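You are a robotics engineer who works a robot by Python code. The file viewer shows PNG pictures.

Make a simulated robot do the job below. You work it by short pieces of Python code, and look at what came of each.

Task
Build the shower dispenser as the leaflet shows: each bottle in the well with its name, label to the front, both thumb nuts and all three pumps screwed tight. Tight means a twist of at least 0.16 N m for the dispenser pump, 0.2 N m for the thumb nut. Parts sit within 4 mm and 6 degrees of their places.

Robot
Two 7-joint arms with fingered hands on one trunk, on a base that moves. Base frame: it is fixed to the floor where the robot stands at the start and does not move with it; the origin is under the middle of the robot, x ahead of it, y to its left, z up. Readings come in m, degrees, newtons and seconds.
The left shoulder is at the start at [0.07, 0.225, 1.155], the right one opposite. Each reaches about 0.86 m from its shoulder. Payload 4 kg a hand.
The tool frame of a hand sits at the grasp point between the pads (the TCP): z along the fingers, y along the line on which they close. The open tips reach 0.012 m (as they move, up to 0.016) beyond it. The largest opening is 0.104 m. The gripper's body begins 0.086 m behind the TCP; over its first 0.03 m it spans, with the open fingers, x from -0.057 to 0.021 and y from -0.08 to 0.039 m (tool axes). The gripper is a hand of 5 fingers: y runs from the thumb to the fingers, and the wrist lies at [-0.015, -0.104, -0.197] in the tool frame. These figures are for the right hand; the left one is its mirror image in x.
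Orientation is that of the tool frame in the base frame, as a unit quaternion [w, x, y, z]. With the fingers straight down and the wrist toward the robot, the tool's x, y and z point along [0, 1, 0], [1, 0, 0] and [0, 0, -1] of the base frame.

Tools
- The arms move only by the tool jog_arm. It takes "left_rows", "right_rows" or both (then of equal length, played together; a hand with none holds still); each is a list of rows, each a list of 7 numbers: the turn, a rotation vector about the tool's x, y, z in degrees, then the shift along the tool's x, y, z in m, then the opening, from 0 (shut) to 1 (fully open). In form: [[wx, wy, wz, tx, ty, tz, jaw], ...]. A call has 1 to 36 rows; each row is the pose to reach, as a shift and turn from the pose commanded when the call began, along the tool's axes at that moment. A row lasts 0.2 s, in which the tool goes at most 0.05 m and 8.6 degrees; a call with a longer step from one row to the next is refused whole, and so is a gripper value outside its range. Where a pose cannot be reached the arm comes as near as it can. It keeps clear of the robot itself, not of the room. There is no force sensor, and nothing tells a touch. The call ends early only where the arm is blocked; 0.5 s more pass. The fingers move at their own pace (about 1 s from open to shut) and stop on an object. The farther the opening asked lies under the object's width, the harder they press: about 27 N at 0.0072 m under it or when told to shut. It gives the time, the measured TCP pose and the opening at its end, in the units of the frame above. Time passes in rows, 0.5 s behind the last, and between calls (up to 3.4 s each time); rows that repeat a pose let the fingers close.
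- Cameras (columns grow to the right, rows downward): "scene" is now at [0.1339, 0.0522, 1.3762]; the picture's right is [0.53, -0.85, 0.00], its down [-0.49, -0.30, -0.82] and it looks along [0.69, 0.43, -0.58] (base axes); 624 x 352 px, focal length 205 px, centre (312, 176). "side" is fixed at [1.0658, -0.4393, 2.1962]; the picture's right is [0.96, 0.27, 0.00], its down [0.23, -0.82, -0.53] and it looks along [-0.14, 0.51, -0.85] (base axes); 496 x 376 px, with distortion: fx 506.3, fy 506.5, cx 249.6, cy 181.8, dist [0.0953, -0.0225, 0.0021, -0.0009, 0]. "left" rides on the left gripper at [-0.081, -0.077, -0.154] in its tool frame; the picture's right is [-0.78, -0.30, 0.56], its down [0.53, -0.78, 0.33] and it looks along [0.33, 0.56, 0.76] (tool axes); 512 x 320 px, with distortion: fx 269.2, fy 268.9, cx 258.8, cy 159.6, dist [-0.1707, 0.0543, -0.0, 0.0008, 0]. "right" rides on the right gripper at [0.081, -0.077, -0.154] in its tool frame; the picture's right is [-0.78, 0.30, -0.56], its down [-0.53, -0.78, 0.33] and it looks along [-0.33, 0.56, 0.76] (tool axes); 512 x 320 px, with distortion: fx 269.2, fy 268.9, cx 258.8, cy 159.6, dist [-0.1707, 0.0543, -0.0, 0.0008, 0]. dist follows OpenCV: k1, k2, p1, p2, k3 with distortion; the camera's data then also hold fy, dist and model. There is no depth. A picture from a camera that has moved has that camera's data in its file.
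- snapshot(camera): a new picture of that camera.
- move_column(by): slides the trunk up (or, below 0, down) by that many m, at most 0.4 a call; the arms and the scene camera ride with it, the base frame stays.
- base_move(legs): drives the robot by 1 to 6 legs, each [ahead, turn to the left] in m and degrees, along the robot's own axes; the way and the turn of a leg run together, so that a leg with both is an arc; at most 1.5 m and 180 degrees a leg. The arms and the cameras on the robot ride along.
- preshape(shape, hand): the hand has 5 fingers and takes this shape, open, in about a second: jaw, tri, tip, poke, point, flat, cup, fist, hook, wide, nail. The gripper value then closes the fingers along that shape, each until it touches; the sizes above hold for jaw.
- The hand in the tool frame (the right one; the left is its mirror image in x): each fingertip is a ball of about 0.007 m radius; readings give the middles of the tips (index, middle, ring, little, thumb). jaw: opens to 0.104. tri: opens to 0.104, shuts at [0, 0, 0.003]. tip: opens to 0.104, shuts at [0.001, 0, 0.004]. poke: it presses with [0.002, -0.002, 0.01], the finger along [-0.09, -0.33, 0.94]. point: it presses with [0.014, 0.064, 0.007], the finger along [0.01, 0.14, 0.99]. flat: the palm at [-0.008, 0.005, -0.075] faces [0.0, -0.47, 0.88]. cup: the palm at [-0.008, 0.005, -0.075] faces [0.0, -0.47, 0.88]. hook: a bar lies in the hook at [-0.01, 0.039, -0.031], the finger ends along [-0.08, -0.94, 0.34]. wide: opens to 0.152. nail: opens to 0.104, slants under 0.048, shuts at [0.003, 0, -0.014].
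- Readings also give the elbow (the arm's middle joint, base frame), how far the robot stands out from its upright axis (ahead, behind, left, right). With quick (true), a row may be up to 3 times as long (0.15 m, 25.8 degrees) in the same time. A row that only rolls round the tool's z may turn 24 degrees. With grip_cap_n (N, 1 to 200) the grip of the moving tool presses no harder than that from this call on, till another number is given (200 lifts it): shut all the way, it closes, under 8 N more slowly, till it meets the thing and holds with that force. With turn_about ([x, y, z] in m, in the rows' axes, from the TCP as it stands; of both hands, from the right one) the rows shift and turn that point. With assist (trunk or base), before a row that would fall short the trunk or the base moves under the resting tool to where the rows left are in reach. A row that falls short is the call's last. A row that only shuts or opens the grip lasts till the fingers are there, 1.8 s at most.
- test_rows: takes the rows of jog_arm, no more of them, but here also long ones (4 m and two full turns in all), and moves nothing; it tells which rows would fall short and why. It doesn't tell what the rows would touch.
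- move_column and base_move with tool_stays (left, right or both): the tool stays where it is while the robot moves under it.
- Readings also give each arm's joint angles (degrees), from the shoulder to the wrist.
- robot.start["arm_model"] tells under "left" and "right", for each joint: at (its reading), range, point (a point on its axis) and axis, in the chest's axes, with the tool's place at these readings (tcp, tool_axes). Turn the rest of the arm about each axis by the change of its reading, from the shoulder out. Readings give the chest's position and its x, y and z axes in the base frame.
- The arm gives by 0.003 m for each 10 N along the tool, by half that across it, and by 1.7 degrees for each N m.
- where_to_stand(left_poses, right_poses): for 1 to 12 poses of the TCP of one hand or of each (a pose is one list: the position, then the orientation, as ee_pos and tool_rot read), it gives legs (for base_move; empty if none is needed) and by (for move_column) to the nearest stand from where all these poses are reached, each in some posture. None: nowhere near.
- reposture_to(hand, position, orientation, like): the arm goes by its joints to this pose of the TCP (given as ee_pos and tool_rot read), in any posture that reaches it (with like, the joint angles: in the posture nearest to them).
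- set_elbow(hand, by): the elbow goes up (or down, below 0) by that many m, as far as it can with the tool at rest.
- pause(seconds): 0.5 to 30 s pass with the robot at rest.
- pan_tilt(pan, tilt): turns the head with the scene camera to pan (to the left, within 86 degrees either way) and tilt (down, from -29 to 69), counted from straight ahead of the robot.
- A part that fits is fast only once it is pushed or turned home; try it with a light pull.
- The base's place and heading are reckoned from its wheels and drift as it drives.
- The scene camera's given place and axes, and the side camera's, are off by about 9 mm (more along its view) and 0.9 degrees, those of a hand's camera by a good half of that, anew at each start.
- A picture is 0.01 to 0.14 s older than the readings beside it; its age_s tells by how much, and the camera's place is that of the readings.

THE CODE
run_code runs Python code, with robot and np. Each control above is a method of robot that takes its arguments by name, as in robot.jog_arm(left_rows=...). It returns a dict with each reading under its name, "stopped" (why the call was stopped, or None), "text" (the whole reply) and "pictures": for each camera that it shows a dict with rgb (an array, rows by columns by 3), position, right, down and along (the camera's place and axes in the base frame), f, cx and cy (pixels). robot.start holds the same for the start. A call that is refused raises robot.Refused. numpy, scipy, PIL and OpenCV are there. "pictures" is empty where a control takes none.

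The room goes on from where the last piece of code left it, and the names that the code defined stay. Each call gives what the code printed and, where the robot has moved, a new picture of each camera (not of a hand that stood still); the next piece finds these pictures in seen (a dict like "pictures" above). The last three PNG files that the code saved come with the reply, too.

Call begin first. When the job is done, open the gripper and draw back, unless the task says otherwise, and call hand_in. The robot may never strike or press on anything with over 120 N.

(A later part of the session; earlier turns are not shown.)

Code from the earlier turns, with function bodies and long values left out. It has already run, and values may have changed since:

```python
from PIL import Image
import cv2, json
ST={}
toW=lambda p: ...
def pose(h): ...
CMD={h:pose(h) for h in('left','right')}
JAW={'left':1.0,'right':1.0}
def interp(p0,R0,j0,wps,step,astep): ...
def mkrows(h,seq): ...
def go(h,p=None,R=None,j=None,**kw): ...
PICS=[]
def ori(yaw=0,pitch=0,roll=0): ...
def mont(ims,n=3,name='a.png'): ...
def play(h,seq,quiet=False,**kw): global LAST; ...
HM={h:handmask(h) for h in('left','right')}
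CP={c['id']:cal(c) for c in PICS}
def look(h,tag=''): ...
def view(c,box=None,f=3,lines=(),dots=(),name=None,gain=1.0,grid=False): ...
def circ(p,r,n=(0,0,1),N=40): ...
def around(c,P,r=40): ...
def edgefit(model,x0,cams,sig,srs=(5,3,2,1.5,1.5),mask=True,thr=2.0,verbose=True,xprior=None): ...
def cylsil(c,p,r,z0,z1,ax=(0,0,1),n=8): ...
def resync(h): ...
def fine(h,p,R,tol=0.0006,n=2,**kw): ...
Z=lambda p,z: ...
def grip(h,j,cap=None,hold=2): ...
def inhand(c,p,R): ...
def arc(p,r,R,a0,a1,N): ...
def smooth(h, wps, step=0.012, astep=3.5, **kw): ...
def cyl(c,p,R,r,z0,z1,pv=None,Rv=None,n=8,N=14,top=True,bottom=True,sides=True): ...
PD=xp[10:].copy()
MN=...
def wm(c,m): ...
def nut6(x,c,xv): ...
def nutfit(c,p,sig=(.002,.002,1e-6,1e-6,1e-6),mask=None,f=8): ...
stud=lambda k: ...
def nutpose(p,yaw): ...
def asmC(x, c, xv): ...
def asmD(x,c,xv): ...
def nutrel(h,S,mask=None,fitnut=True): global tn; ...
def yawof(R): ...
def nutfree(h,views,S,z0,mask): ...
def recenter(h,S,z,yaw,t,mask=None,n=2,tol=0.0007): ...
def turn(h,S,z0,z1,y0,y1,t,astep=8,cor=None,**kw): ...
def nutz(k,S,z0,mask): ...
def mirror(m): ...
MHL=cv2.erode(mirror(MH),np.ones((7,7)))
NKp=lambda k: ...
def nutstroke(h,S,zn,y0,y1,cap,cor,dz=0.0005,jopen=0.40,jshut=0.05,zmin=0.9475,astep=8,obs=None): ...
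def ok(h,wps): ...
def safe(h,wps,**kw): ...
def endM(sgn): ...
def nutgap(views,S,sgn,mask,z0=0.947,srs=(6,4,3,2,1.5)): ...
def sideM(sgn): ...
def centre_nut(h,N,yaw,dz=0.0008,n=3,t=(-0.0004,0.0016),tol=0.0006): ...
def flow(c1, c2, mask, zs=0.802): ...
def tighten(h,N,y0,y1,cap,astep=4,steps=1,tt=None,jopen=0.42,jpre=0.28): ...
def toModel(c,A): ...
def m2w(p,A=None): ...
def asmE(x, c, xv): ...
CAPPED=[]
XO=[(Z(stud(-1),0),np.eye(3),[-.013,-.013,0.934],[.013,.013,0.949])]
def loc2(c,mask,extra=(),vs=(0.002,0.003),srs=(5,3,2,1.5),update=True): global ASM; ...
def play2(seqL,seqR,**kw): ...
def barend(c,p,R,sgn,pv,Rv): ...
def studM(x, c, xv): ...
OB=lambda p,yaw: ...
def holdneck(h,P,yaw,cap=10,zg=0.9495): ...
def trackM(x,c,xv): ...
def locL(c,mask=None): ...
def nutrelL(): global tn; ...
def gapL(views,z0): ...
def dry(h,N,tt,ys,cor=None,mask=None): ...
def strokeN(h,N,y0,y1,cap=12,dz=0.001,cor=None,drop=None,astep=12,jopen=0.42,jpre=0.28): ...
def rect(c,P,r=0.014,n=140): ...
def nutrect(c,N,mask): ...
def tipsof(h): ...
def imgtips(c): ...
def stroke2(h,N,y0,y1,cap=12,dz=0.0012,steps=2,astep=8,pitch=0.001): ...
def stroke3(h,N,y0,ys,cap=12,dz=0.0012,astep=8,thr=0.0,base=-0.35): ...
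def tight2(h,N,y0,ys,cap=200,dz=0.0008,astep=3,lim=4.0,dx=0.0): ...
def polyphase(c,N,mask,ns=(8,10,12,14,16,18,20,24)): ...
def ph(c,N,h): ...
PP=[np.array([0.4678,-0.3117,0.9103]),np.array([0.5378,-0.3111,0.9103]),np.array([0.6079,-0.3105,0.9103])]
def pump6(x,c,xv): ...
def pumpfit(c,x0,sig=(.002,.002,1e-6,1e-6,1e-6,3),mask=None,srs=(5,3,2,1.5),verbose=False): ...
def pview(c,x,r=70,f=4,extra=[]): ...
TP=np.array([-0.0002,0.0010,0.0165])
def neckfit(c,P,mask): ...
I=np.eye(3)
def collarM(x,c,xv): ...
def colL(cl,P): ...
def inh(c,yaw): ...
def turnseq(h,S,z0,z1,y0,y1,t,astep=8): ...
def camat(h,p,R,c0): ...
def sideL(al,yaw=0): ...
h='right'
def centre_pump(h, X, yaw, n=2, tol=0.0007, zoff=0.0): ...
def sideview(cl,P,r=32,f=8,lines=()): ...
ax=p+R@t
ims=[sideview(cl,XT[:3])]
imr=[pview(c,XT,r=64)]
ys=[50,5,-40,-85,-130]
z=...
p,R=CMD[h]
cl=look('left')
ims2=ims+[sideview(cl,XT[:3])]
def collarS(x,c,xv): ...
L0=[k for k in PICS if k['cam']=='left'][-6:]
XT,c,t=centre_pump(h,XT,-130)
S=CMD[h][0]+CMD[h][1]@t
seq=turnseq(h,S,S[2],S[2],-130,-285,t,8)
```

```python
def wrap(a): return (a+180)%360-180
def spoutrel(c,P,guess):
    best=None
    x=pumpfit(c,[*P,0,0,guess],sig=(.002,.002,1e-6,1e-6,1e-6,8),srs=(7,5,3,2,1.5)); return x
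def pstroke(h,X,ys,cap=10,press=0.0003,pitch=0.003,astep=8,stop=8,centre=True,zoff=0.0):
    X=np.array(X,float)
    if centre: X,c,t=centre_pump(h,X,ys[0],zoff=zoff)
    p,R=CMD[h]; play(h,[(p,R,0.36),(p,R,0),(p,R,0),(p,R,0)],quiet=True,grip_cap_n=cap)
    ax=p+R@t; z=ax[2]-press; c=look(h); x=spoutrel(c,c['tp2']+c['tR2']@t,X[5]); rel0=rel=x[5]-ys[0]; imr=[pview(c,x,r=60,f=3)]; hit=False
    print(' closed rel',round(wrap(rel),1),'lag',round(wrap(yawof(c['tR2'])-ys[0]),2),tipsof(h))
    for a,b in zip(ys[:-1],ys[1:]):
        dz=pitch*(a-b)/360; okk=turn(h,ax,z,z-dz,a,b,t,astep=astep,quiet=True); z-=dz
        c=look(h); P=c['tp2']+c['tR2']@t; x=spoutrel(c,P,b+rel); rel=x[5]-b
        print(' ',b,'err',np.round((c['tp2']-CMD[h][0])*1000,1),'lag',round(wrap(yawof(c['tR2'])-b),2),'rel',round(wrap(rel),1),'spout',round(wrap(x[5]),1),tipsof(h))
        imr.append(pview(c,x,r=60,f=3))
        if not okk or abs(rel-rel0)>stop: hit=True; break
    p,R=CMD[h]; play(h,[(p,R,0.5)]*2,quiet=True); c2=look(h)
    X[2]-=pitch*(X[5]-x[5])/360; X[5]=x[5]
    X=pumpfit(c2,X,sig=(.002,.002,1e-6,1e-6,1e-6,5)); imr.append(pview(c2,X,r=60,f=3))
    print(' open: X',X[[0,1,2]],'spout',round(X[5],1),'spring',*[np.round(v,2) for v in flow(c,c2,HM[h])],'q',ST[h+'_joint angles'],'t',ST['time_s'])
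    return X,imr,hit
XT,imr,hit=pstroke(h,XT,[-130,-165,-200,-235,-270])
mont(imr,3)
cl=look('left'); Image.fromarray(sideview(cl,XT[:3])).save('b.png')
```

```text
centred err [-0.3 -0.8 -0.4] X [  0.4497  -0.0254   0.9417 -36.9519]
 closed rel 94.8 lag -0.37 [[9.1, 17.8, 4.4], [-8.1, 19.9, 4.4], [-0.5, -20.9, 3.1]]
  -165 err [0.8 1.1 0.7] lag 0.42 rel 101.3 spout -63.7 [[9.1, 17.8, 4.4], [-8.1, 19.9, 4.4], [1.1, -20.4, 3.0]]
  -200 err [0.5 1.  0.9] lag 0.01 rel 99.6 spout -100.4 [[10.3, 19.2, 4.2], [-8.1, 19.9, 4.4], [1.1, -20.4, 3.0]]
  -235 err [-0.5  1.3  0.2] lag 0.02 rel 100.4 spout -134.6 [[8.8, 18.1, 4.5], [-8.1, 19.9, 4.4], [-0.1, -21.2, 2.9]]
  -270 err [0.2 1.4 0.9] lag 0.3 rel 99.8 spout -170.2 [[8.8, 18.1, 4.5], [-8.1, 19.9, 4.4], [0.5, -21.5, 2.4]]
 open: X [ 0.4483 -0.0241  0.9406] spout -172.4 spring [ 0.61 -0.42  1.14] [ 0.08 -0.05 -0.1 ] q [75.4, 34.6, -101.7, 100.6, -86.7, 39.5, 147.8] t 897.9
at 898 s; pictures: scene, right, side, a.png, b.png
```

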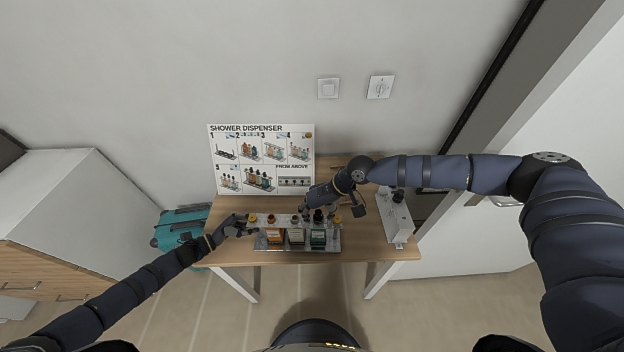

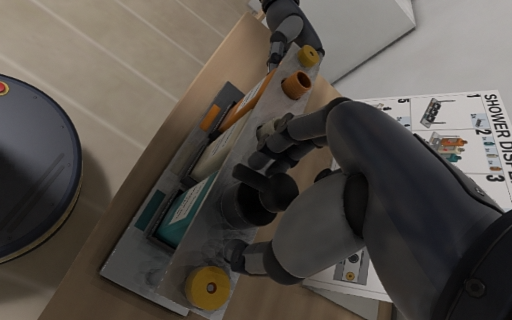

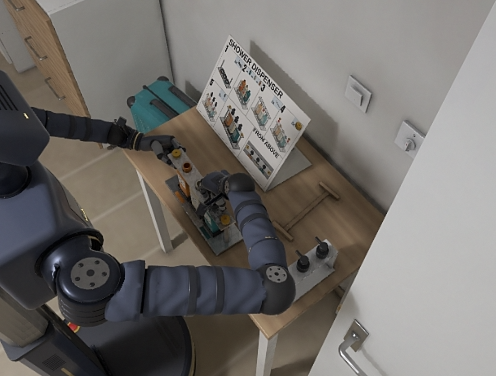

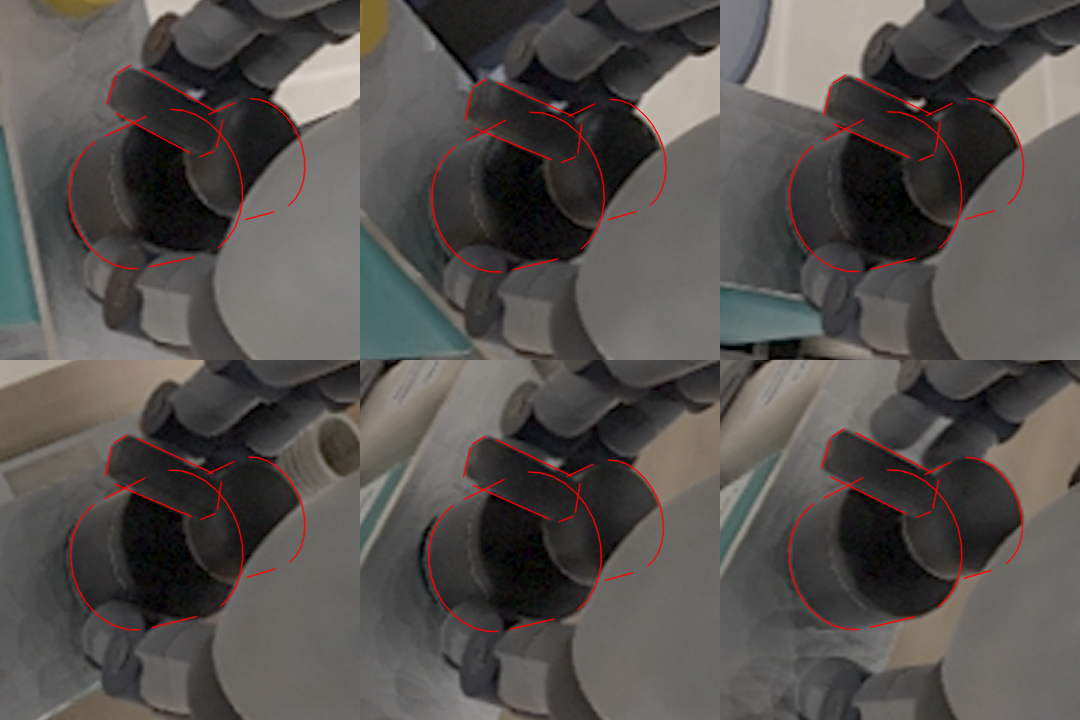

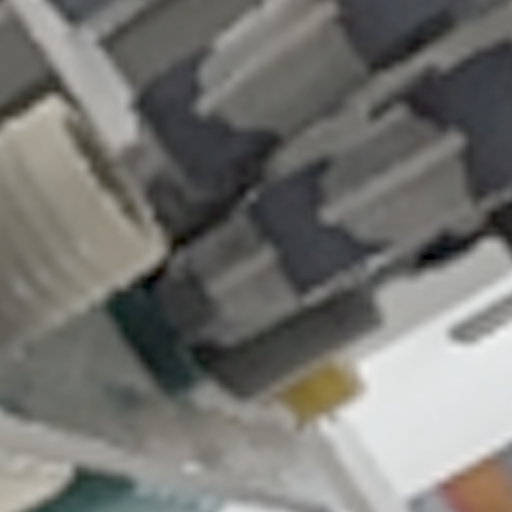

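```python
def rewind(h,X,y0,y1,lift=0.052):
    t=TP*[1 if h=='right' else -1,1,1]; resync(h); p,R=CMD[h]; zt=X[2]+lift
    seq=interp(p,R,JAW[h],[(Z(X[:3],zt)-ori(y0)@t,ori(y0),0.5)],0.015,7)
    seq+=[(a,b,0.5) for a,b,_ in turnseq(h,X[:3],zt,zt,y0,y1,t,16)[1:]]
    if not play(h,seq,quiet=True): return False
    c=resync(h); X=pumpfit(c,X,sig=(.002,.002,1e-6,1e-6,1e-6,5))
    go(h,X[:3]+[0,0,0.012]-ori(y1)@t,ori(y1),quiet=True,step=0.012)
    return True
rewind(h,XT,-270,60)
XT[5]=wrap(XT[5]-60)+60
XT,imr,hit=pstroke(h,XT,list(range(60,-271,-55)))
mont(imr,4)
```

```text
centred err [ 0.2  0.1 -0.1] X [  0.4487  -0.0241   0.9406 188.6695]
 closed rel 128.7 lag -0.3 [[9.4, 18.2, 3.2], [-8.2, 18.4, 4.2], [0.4, -22.3, 3.2]]
  5 err [-0.4  0.3  0.4] lag 0.17 rel 130.6 spout 135.6 [[9.4, 18.2, 3.2], [-9.0, 19.1, 2.6], [-1.0, -22.1, 3.0]]
  -50 err [-0.1 -0.6  0.6] lag 0.22 rel 127.9 spout 77.9 [[9.1, 19.6, 4.8], [-9.0, 19.1, 2.6], [0.8, -22.1, 3.2]]
  -105 err [-0.3 -0.1  0.7] lag 0.24 rel 128.0 spout 23.0 [[8.1, 18.8, 4.7], [-9.0, 19.1, 2.6], [-0.3, -23.0, 3.8]]
  -160 err [-0.4 -1.3  0.9] lag 0.14 rel 130.4 spout -29.6 [[8.5, 18.4, 4.0], [-9.0, 19.0, 3.7], [-0.3, -23.0, 3.8]]
  -215 err [-0.6 -0.2  0.6] lag 0.17 rel 130.3 spout -84.7 [[8.5, 18.4, 4.0], [-8.3, 19.7, 4.2], [-0.3, -23.0, 3.8]]
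  -270 err [-0.3 -0.   1. ] lag 0.13 rel 129.2 spout -140.8 [[8.5, 18.4, 4.0], [-8.3, 19.7, 4.2], [-0.3, -23.0, 3.8]]
 open: X [ 0.4475 -0.0238  0.9378] spout -139.5 spring [-0.3  -0.03  0.78] [ 0.04 -0.05  0.11] q [75.2, 34.6, -102.4, 100.7, -87.1, 38.6, 147.9] t 923.8
at 924 s; pictures: scene, side, a.png
```

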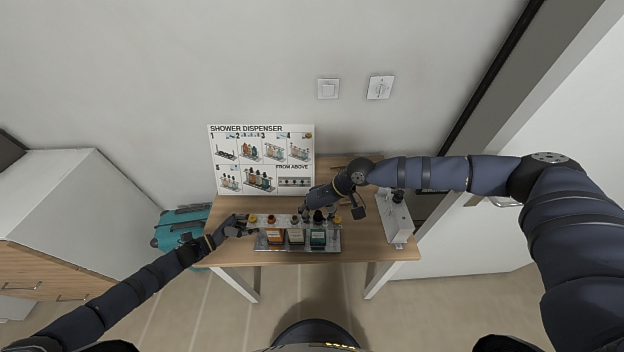

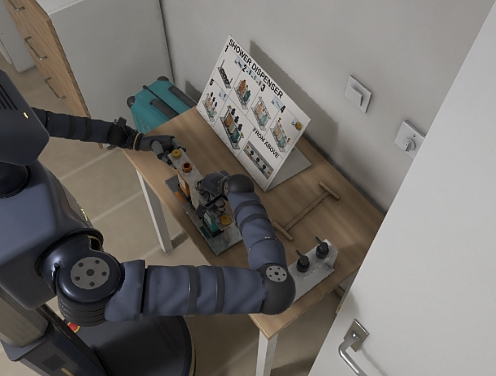

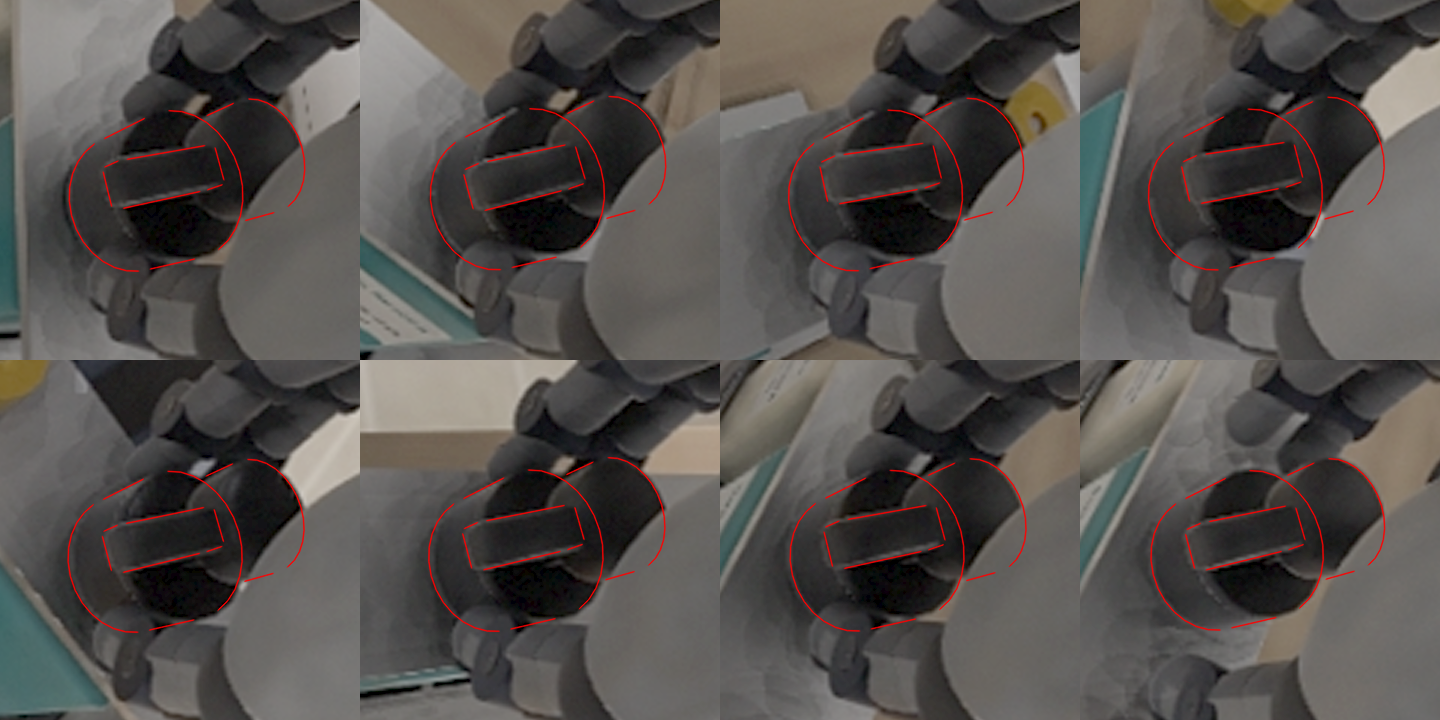

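```python
t=TP.copy(); resync(h); S=CMD[h][0]+CMD[h][1]@t
turn(h,S,S[2],S[2],-270,-222,t,astep=12,quiet=True)
XT,imr,hit=pstroke(h,XT,[-222,-240,-258,-274],astep=6)
cl=look('left')
mont(imr+[cv2.resize(sideview(cl,XT[:3]),(360,360))],3)
```

```text
centred err [ 0.4 -0.8  0.8] X [   0.4472   -0.024     0.9378 -139.6546]
 closed rel 82.6 lag -0.04 [[9.1, 17.1, 4.2], [-8.0, 19.1, 4.3], [-0.2, -22.1, 2.4]]
  -240 err [ 0.5  0.2 -0. ] lag -0.08 rel 84.1 spout -155.9 [[9.1, 17.1, 4.2], [-9.0, 19.4, 4.3], [-0.2, -22.1, 2.4]]
  -258 err [1.  0.  0.1] lag -0.23 rel 83.7 spout -174.3 [[9.1, 17.1, 4.2], [-9.0, 19.4, 4.3], [-0.2, -22.1, 2.4]]
  -274 err [0.6 0.3 0.4] lag -0.02 rel 83.5 spout 169.5 [[9.1, 17.1, 4.2], [-9.6, 18.7, 3.4], [-0.2, -22.1, 2.4]]
 open: X [ 0.4478 -0.0229  0.9374] spout -191.0 spring [-0.53 -0.34  0.45] [ 0.04 -0.02  0.01] q [77.5, 35.0, -105.4, 102.9, -91.3, 35.4, 156.4] t 933.7
at 934 s; pictures: scene, right, side, a.png
```

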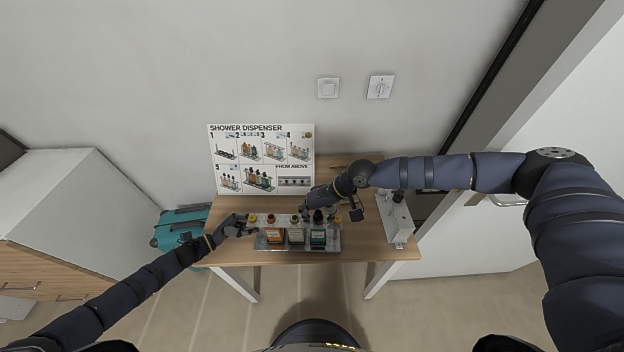

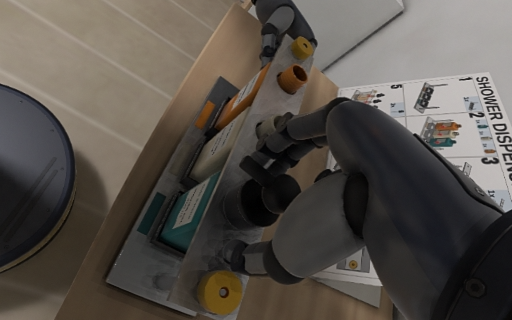

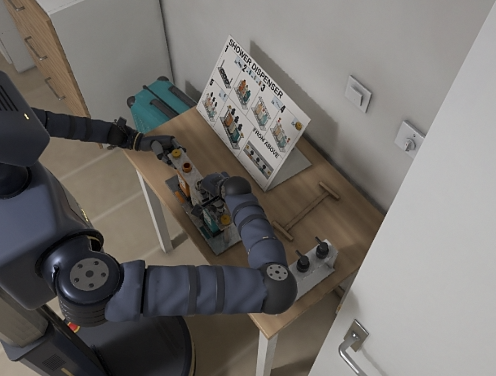

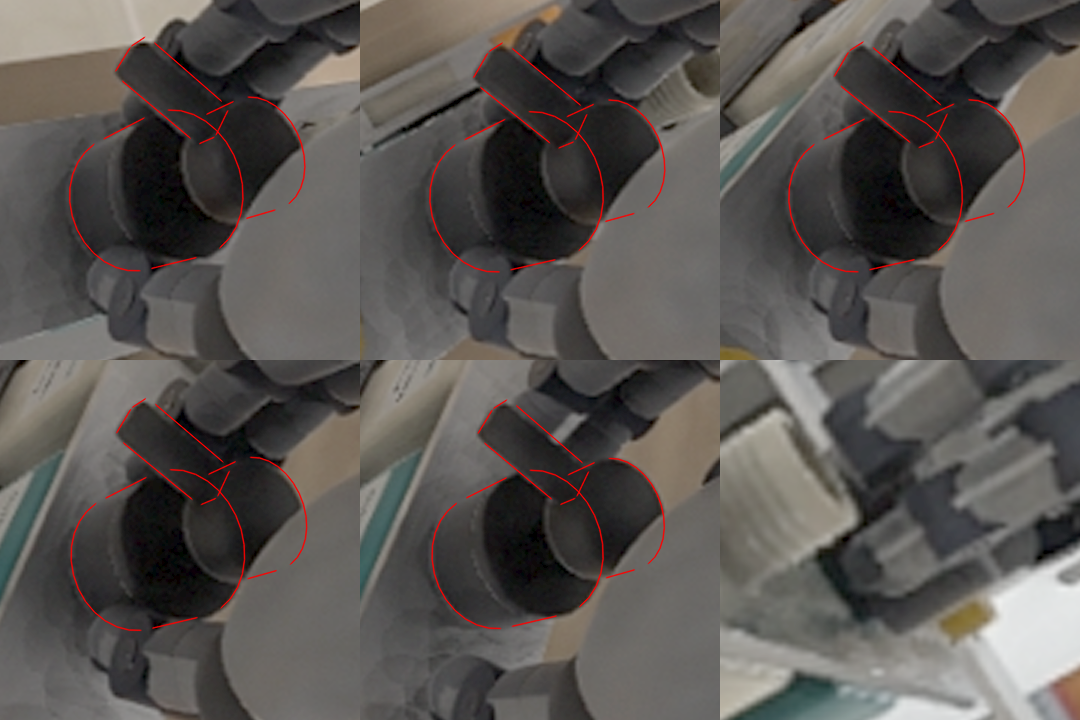

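```python
rewind(h,XT,-274,55)
cl=look('left'); s0=sideview(cl,XT[:3],lines=cyl(cl,XT[:3]+[0,0,0.002],I,PD[0],0,PD[1]))
XT[5]=wrap(XT[5]-55)+55
XT,imr,hit=pstroke(h,XT,list(range(55,-276,-30)),astep=7.5)
cl=look('left')
mont(imr[:1]+imr[-3:]+[cv2.resize(s0,(360,360)),cv2.resize(sideview(cl,XT[:3]),(360,360))],3)
```

```text
centred err [0.2 0.  1.3] X [  0.4487  -0.0225   0.9374 171.5656]
 closed rel 117.6 lag 0.09 [[8.5, 19.3, 4.0], [-8.2, 19.4, 3.8], [-0.5, -21.4, 3.4]]
  25 err [-0.9  0.1  0.5] lag -0.14 rel 118.7 spout 143.7 [[8.5, 19.3, 4.0], [-8.9, 19.8, 4.0], [-0.5, -21.4, 2.5]]
  -5 err [0.3 0.1 0.4] lag 0.04 rel 119.5 spout 114.5 [[8.5, 19.3, 4.0], [-8.9, 19.8, 4.0], [-0.5, -21.4, 2.5]]
  -35 err [-1.2  0.1  0.9] lag -0.12 rel 119.7 spout 84.7 [[8.5, 21.0, 4.4], [-9.9, 19.6, 5.3], [0.3, -20.5, 2.0]]
  -65 err [-0.9 -1.3  0.8] lag -0.26 rel 119.8 spout 54.8 [[8.5, 21.0, 4.4], [-8.5, 19.6, 3.9], [0.3, -20.5, 2.0]]
  -95 err [-1.8 -0.6  0.1] lag 0.26 rel 120.0 spout 25.0 [[8.5, 21.0, 4.4], [-8.5, 19.6, 3.9], [1.9, -20.5, 1.9]]
  -125 err [-1.5 -0.4  0.4] lag -0.25 rel 120.2 spout -4.8 [[8.5, 21.0, 4.4], [-8.5, 19.6, 3.9], [1.9, -20.5, 1.9]]
  -155 err [-1.   0.3  0.1] lag -0.1 rel 126.4 spout -28.6 [[8.6, 18.9, 3.5], [-8.2, 19.6, 4.4], [-0.6, -21.0, 1.5]]
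 open: X [ 0.4484 -0.0252  0.9358] spout -26.7 spring [0.26 0.05 0.29] [-0.02 -0.01  0.04] q [76.2, 2.6, -101.9, 64.8, -74.5, 102.3, 38.6] t 957.2
at 957 s; pictures: scene, right, side, a.png
```

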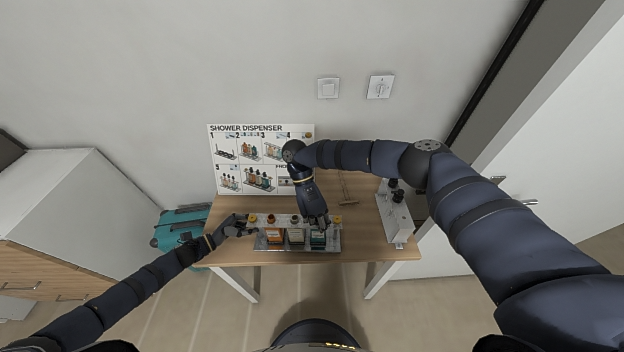

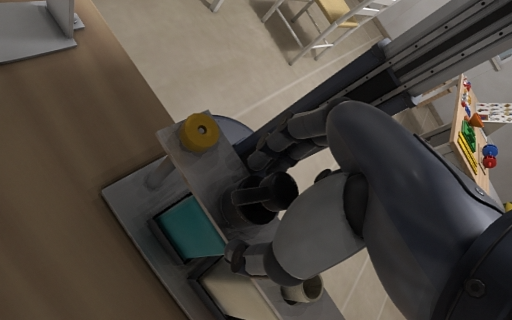

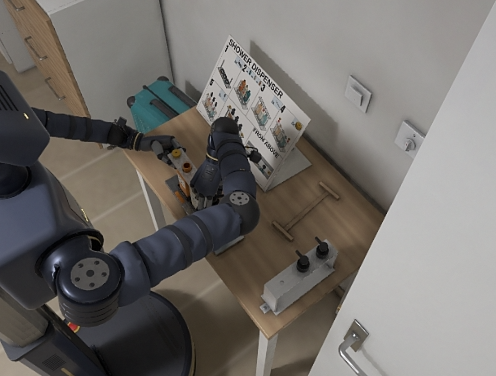

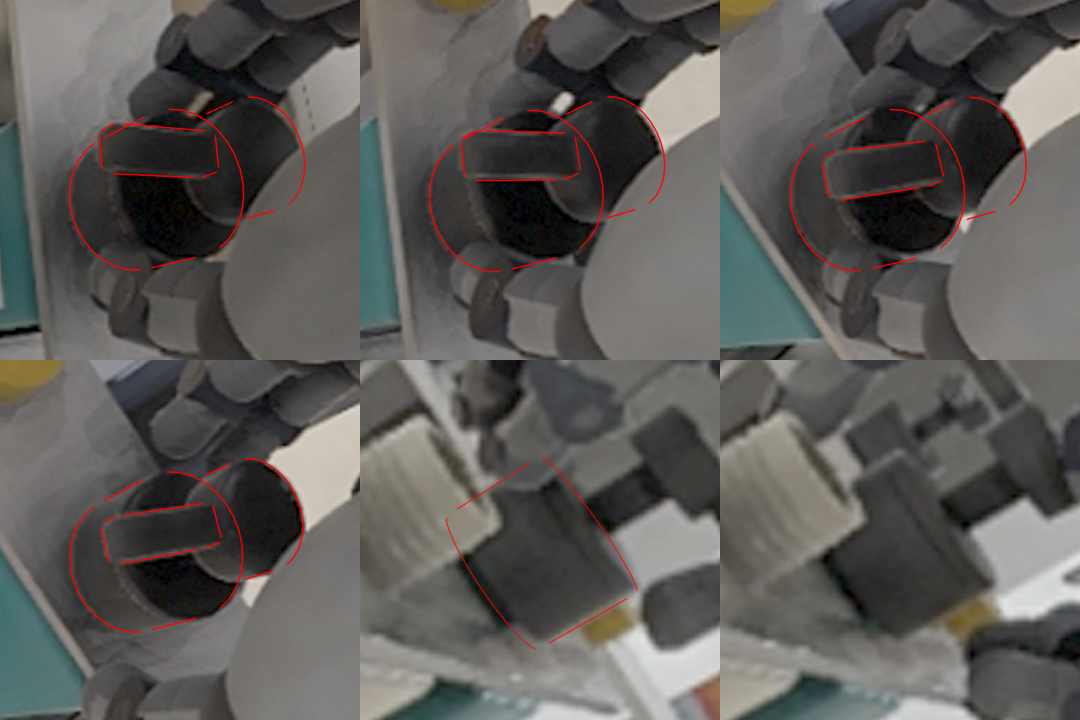

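```python
resync(h); S=CMD[h][0]+CMD[h][1]@t
turn(h,S,S[2],S[2],-155,-115,t,astep=12,quiet=True)
XT,imr,hit=pstroke(h,XT,[-115,-123,-131,-139,-147],astep=4,stop=25,pitch=0.001,press=0)
mont(imr,3)
```

```text
centred err [-0.5  0.5  0.2] X [  0.4476  -0.0255   0.9358 -29.5639]
 closed rel 82.1 lag -0.4 [[8.9, 19.8, 3.6], [-7.7, 19.4, 3.0], [-0.1, -22.4, 3.3]]
  -123 err [ 0.2  1.6 -0.6] lag 0.23 rel 94.3 spout -28.7 [[9.1, 19.6, 3.7], [-9.1, 19.8, 4.5], [-2.7, -22.0, 2.8]]
  -131 err [ 1.4 -0.2  0. ] lag 0.45 rel 105.5 spout -25.5 [[9.0, 18.8, 4.2], [-8.0, 19.7, 4.4], [-0.5, -20.4, 3.2]]
  -139 err [ 2.  -1.  -0.1] lag 0.59 rel 114.1 spout -24.9 [[9.0, 16.9, 3.9], [-8.1, 20.4, 4.5], [-0.2, -20.8, 3.4]]
 open: X [ 0.4481 -0.0261  0.9358] spout -26.0 spring [-1.31  1.13  0.49] [ 0.15  0.12 -0.37] q [77.4, 0.4, -104.7, 67.1, -79.4, 104.8, 27.2] t 966.2
at 966 s; pictures: scene, right, side, a.png
```

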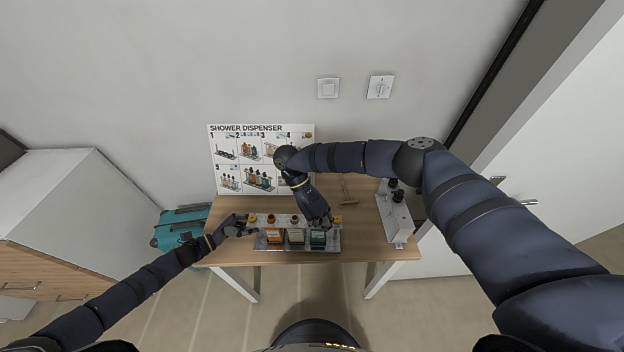

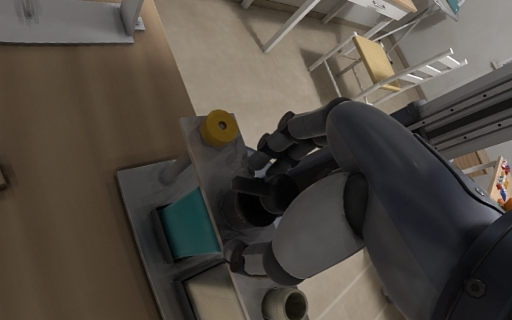

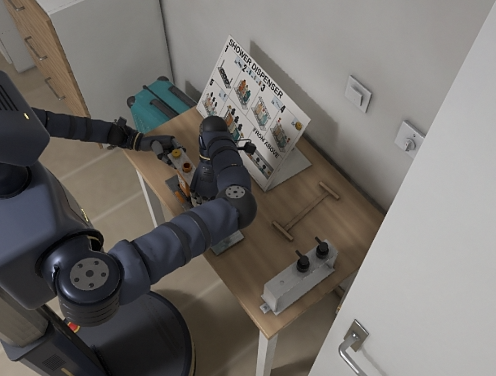

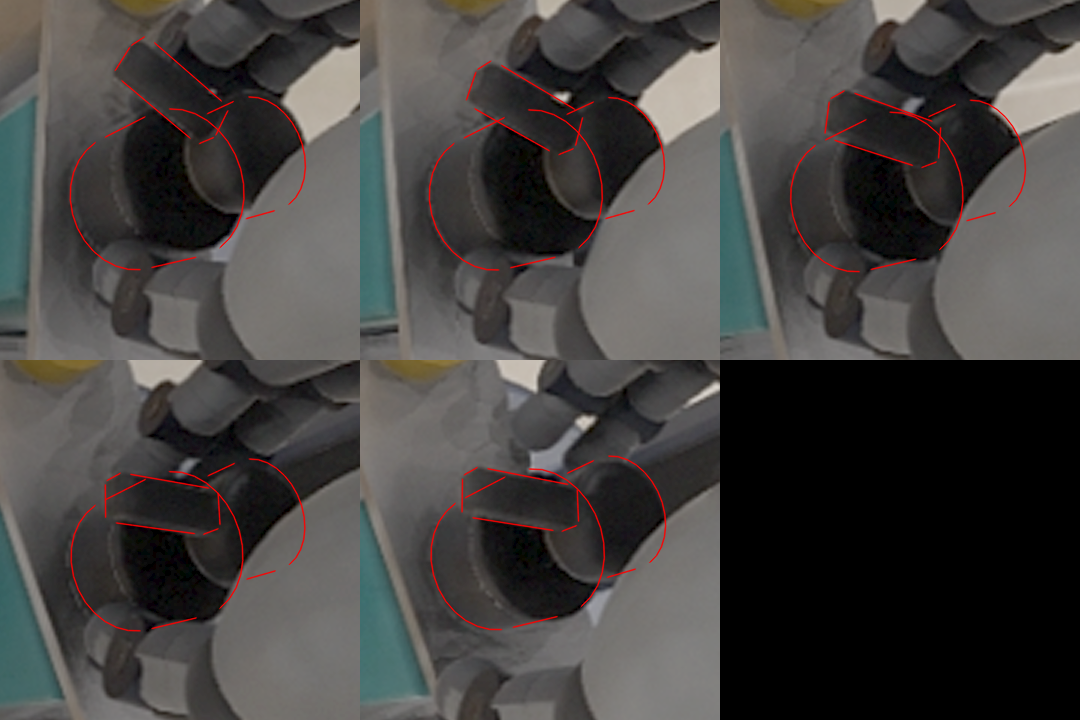

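```python
resync(h); S=CMD[h][0]+CMD[h][1]@t
turn(h,S,S[2],S[2],-139,-122,t,astep=12,quiet=True)
XT,imr,hit=pstroke(h,XT,[-122,-130,-138,-146],cap=17,astep=4,stop=25,pitch=0.001,press=0)
mont(imr,3)
```

```text
centred err [ 0.5 -0.4 -0.2] X [  0.4489  -0.0255   0.9358 -26.7107]
 closed rel 93.3 lag -0.03 [[8.5, 14.5, 3.7], [-7.6, 17.0, 3.4], [1.4, -23.1, 2.7]]
  -130 err [ 0.5 -0.2 -1.1] lag -0.18 rel 91.3 spout -38.7 [[8.5, 14.5, 3.7], [-6.9, 17.4, 3.1], [-1.9, -22.6, 3.1]]
  -138 err [-0.2 -0.7 -1.1] lag -0.1 rel 106.8 spout -31.2 [[8.5, 14.5, 3.7], [-6.9, 17.4, 3.1], [0.9, -21.9, 3.2]]
  -146 err [-0.3 -1.6 -0.3] lag 0.03 rel 101.1 spout -44.9 [[9.0, 14.3, 4.3], [-6.9, 17.4, 3.1], [-2.0, -22.2, 1.8]]
 open: X [ 0.4474 -0.0254  0.9357] spout -36.3 spring [-0.02  1.01  0.54] [ 0.06  0.02 -0.28] q [76.6, 1.5, -103.3, 65.5, -77.3, 104.1, 32.0] t 975.3
at 975 s; pictures: scene, right, side, a.png
```

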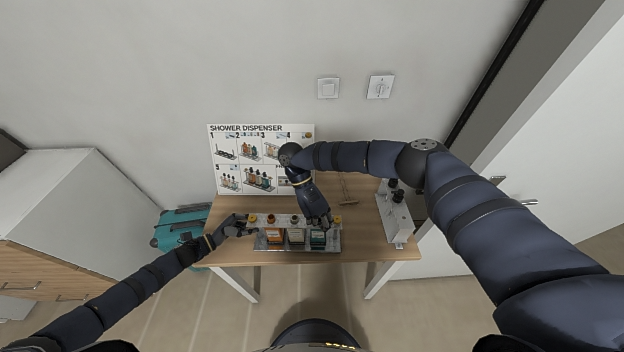

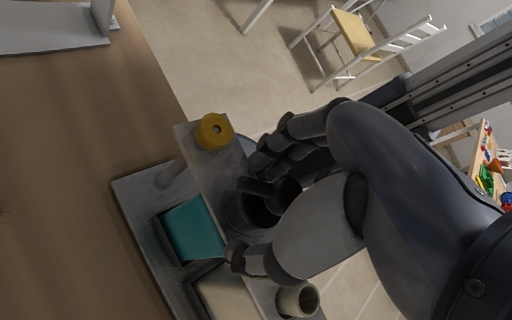

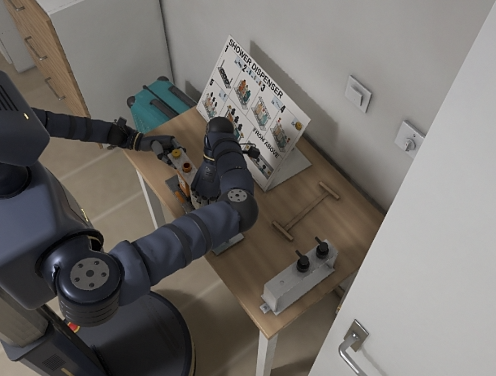

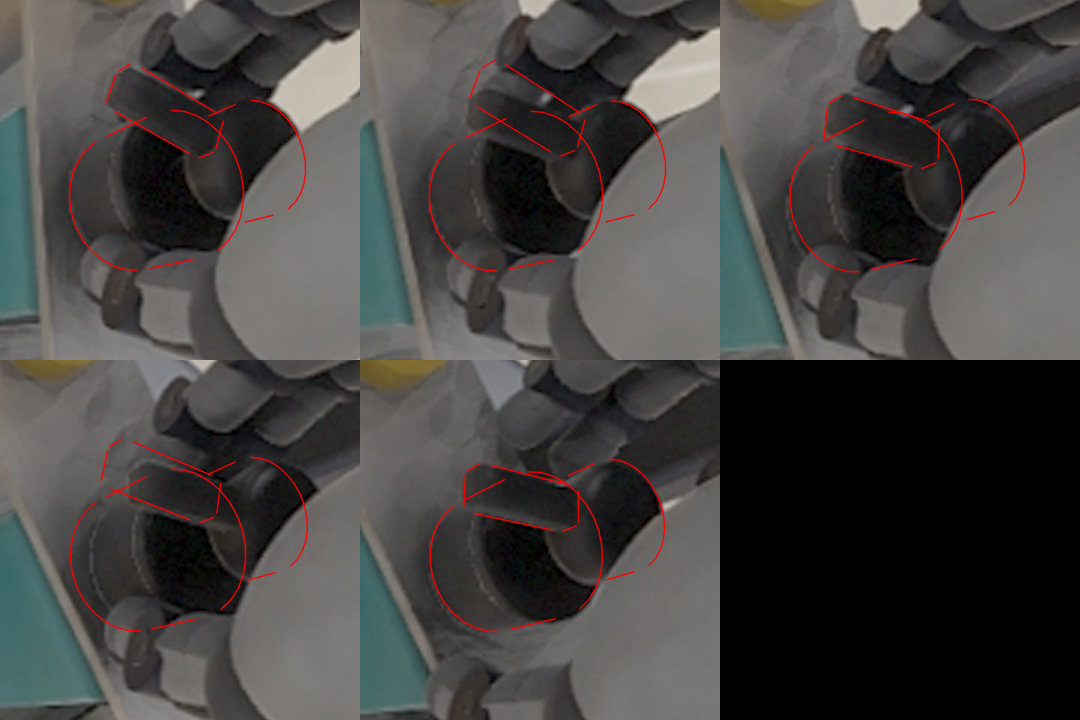

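```python
t=TP.copy(); resync(h); p,R=CMD[h]; zt=XT[2]+0.06
seq=interp(p,R,JAW[h],[(Z(XT[:3],zt)-ori(-146)@t,ori(-146),0.5)],0.015,7); play(h,seq,quiet=True); cA=look(h)
turn(h,XT[:3],zt,zt,-146,-50,t,astep=16,quiet=True); cB=look(h)
turn(h,XT[:3],zt,zt,-50,45,t,astep=16,quiet=True); c=resync(h)
print(CAPPED, len(XO))
mont([view(k,(60,0,380,320),2,gain=1.5) for k in (cA,cB,c)],3)
```

```text
[] 1
at 981 s; pictures: scene, right, side, a.png
```

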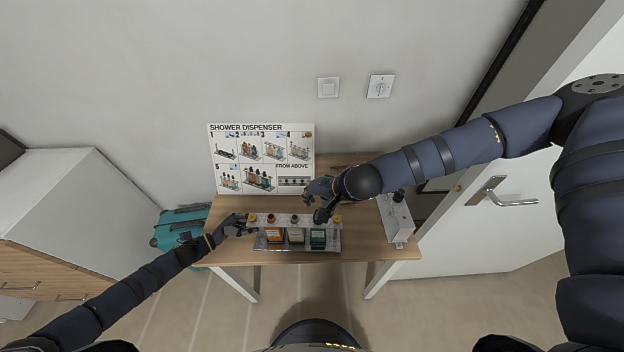

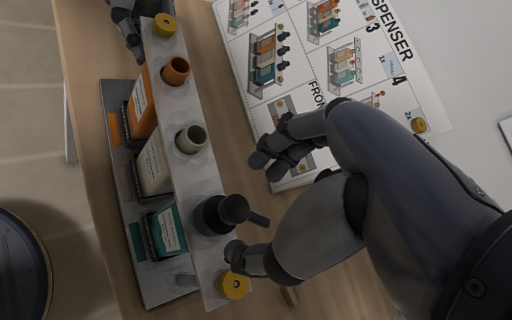

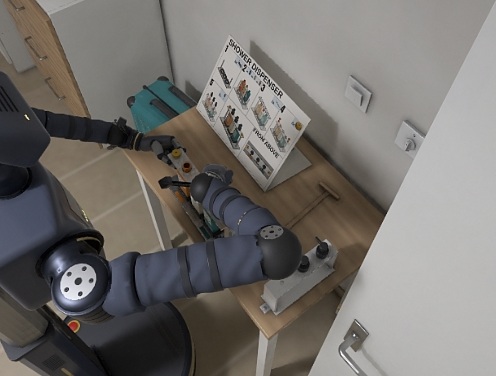

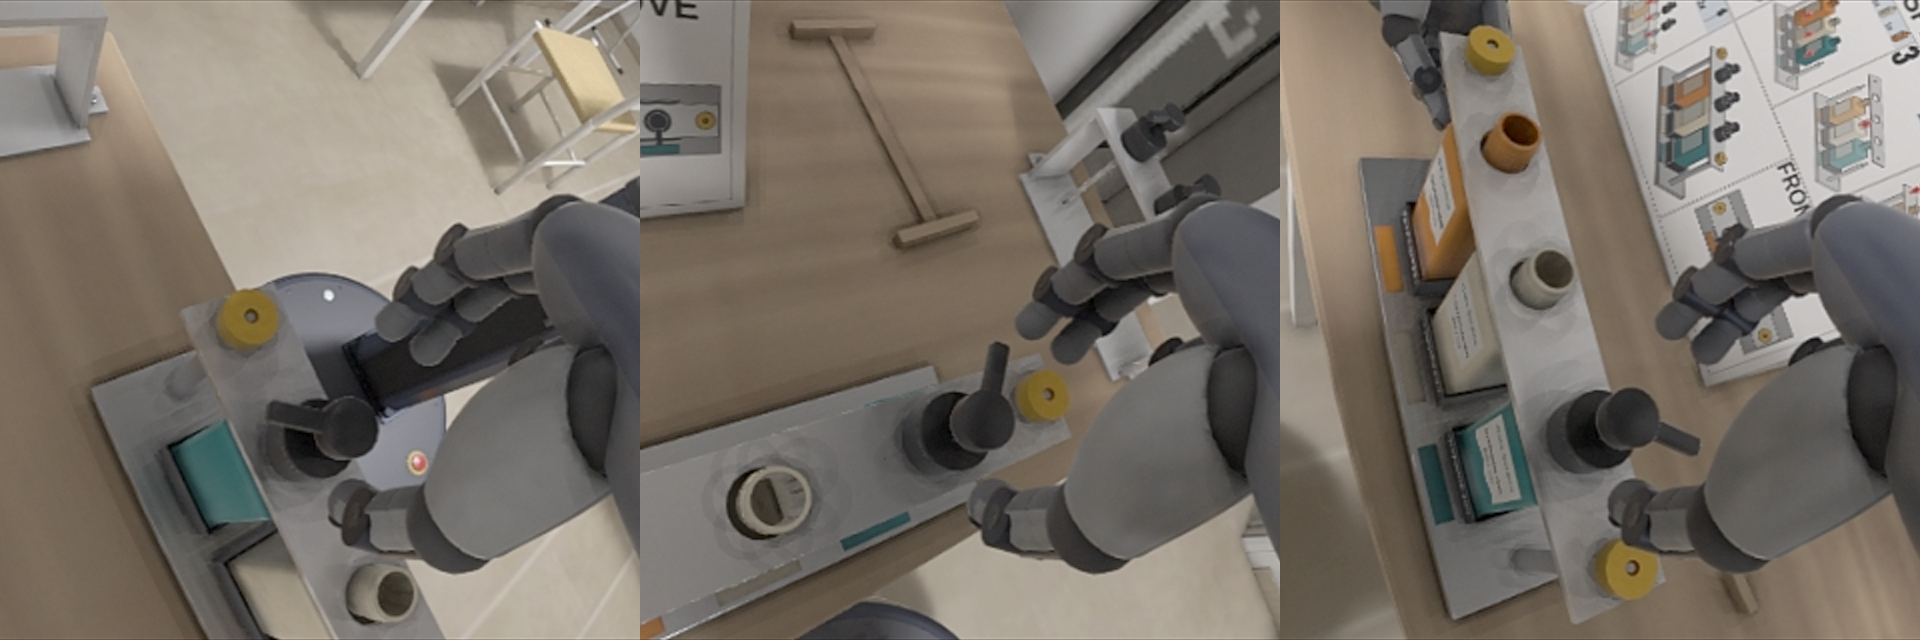

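```python
DOOR=np.array([0.51,-0.455])
def doorclear(h='right'):
    p,R=pose(h); w=p+R@[-0.015,-0.104,-0.197]; e=toW(ST[h+'_elbow'])
    P=np.array([e+(w-e)*u for u in np.linspace(0,1,11)]); return round(float(np.linalg.norm(P[:,:2]-DOOR,axis=1).min()),3)
def to_rack(k,yaw=0):
    resync(h); p,R=CMD[h]; R1=ori(yaw)
    if not safe(h,[(Z(p,1.03),R,0.5),(np.array([0.48,-0.2,1.03]),R1,0.5),(Z(PP[k]-[0.03,0,0],1.02),R1,0.5)],step=0.025,quiet=True): return None
    print('door',doorclear())
    if doorclear()<0.125: return None
    safe(h,[(Z(PP[k],0.99),R1,0.5)],step=0.02); print('door',doorclear())
    c=resync(h); x=pumpfit(c,[*PP[k],0,0,91]); print(x)
    c=fine(h,Z(x[:3],0.965)-R1@[TP[0],TP[1],0],R1,n=1,step=0.015); x=pumpfit(c,x); ims=[pview(c,x)]
    c=fine(h,x[:3]-R1@TP,R1,n=2,step=0.01); x=pumpfit(c,x); print(x,inhand(c,x[:3],np.eye(3))[0]*1000,'door',doorclear()); ims+=[pview(c,x)]
    mont(ims,2); return x
# the cream neck as seen from here
NC=edgefit(lambda x,c,xv:[circ(x,0.0094,N=30)],[0.452,0.050,0.954],[wm(cB,MN)],[.003,.003,1e-6],srs=(4,2,1.5)); 
NC2=edgefit(lambda x,c,xv:[circ(x,0.0094,N=30)],NC,[wm(c,MN)],[.003,.003,1e-6],srs=(3,2,1.5)); 
x=to_rack(1)
```

```text
fit [0.453  0.0507 0.954 ] n 30 rms px 0.24
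fit [0.4524 0.0515 0.954 ] n 30 rms px 0.17
door 0.168
right p [ 0.5363 -0.3106  0.9894] err mm [-1.5  0.5 -0.6] rot err [-0.29  0.14 -0.09] w 0.0517 q [96.1, 63.3, -123.9, 110.4, -138.4, 43.7, -106.8] elb [ 0.23 -0.51  1.33] t 984.9
door 0.148
[ 0.5411 -0.309   0.9103 -0.      0.     90.5498]
right fine err mm [ 1.4 -1.1  0.3] deg [ 0.32  0.15 -0.12] w 0.0517 q [92.1, 61.4, -123.4, 107.1, -141.4, 41.0, -104.1] t 985.7
right fine err mm [ 0.8 -1.5 -0.3] deg [-0.2   0.17 -0.12] w 0.0517 q [85.6, 58.9, -122.3, 103.3, -147.9, 39.0, -99.3] t 987.4
[ 0.5406 -0.3098  0.9103 -0.      0.     89.9385] [ 0.4135  0.2429 16.2011] door 0.146
at 987 s; pictures: scene, right, side, a.png
```

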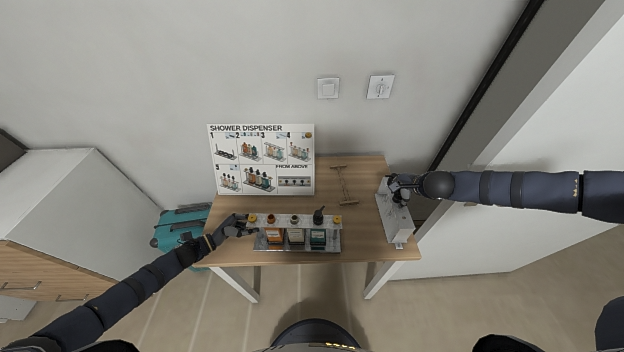

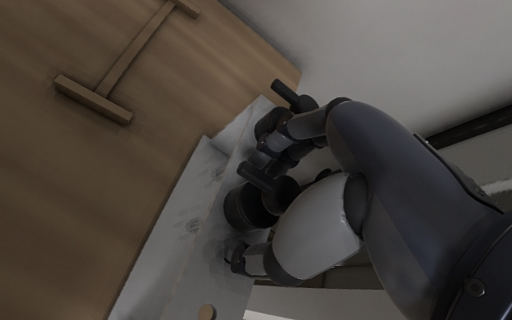

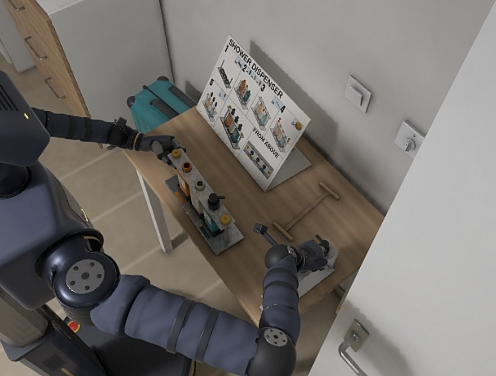

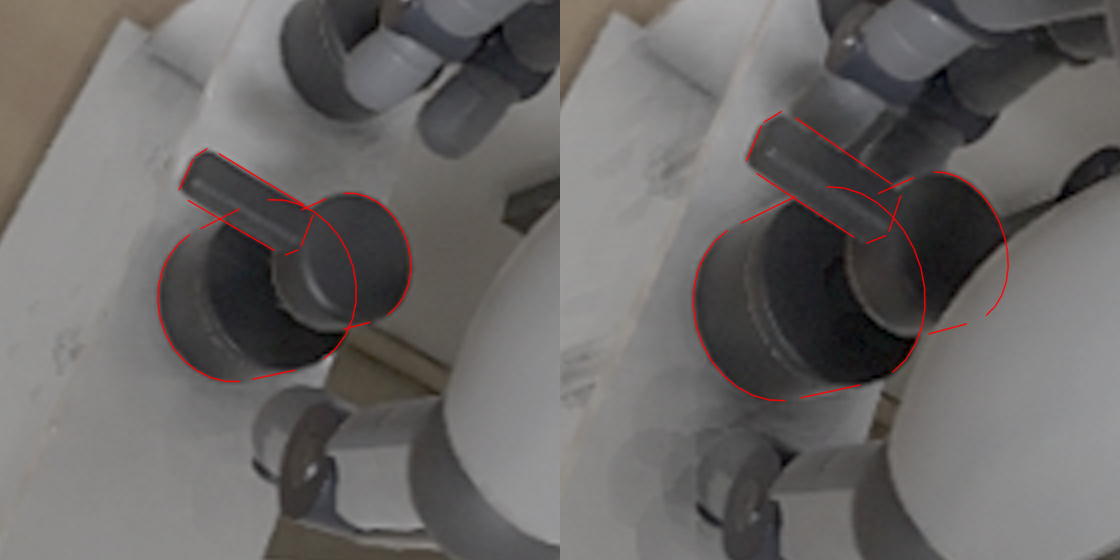

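```python
def lift_pump(x):
    grip(h,0.36,8,hold=1); grip(h,0.0,8,hold=3); R=CMD[h][1]; R=ori(round(yawof(R)))
    go(h,Z(x[:3],0.95)-R@TP,R,step=0.008,quiet=True); resync(h)
    go(h,Z(x[:3],1.01)-R@TP,R,step=0.008,quiet=True); resync(h)
    go(h,Z(x[:3],1.10)-R@TP,R,step=0.012); c=resync(h); print('door',doorclear())
    P=c['tp2']+c['tR2']@TP
    x=pumpfit(c,[*P,0,0,91],sig=(.002,.002,1e-6,1e-6,1e-6,3)); print(x,inhand(c,x[:3],np.eye(3))[0]*1000)
    return c,x
def tubeview(c,r=70,f=6,extra=[]):
    P=c['tp2']+c['tR2']@TP; ax=np.array([P+c['tR2'][:,2]*0.105*t for t in np.linspace(0.25,1,4)])
    return view(c,around(c,P-[0,0,0.04],r),f,extra,dots=ax,gain=1.5)
c,x=lift_pump(x); im0=tubeview(c)
NC=np.array([0.4527,0.051,0.954]); Y0=-96; R=ori(Y0)
wps=[(np.array([0.48,-0.15,1.115]),ori(-30),None),(Z(NC,1.10)-R@TP,R,None),(Z(NC,1.075)-R@TP,R,None)]
if ST['right_width']>0.02 and ok(h,wps): smooth(h,wps,step=0.02,astep=6)
c=resync(h); cl=look('left')
P=c['tp2']+c['tR2']@TP; tip=P+c['tR2'][:,2]*0.105
mont([im0,tubeview(c,extra=[circ(NC,0.0094)]),view(cl,around(cl,NC+[0,0,0.02],42),10,[circ(NC+[0,0,0.002],0.0094)],dots=[tip],gain=1.5)[:840,:840]],2)
```

```text
right width 0.0385 tips [[8.9, 25.9, 3.3], [-7.1, 24.9, 5.0], [0.6, -27.1, 3.2]]
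right width 0.0261 tips [[9.2, 16.8, 4.4], [-8.1, 17.5, 3.5], [-0.7, -23.7, 3.1]]
right p [ 0.538  -0.3094  1.1178] err mm [-1.7  0.2  1.3] rot err [-0.11 -0.04 -0.09] w 0.0247 q [112.1, 68.1, -118.3, 115.8, -117.0, 56.0, -122.6] elb [ 0.2  -0.53  1.37] t 995.8
door 0.149
[ 0.5364 -0.3096  1.1018 -0.      0.     83.6737] [ 0.25   -1.0091 16.4974]
right p [0.4547 0.0512 1.0923] err mm [ 1.7 -0.7  0.8] rot err [ 0.1  -0.05  0.09] w 0.0257 q [96.0, -11.5, -103.8, 72.9, -81.0, 114.4, -1.9] elb [ 0.39 -0.14  1.35] t 1002.2
at 1002 s; pictures: scene, right, side, a.png
```

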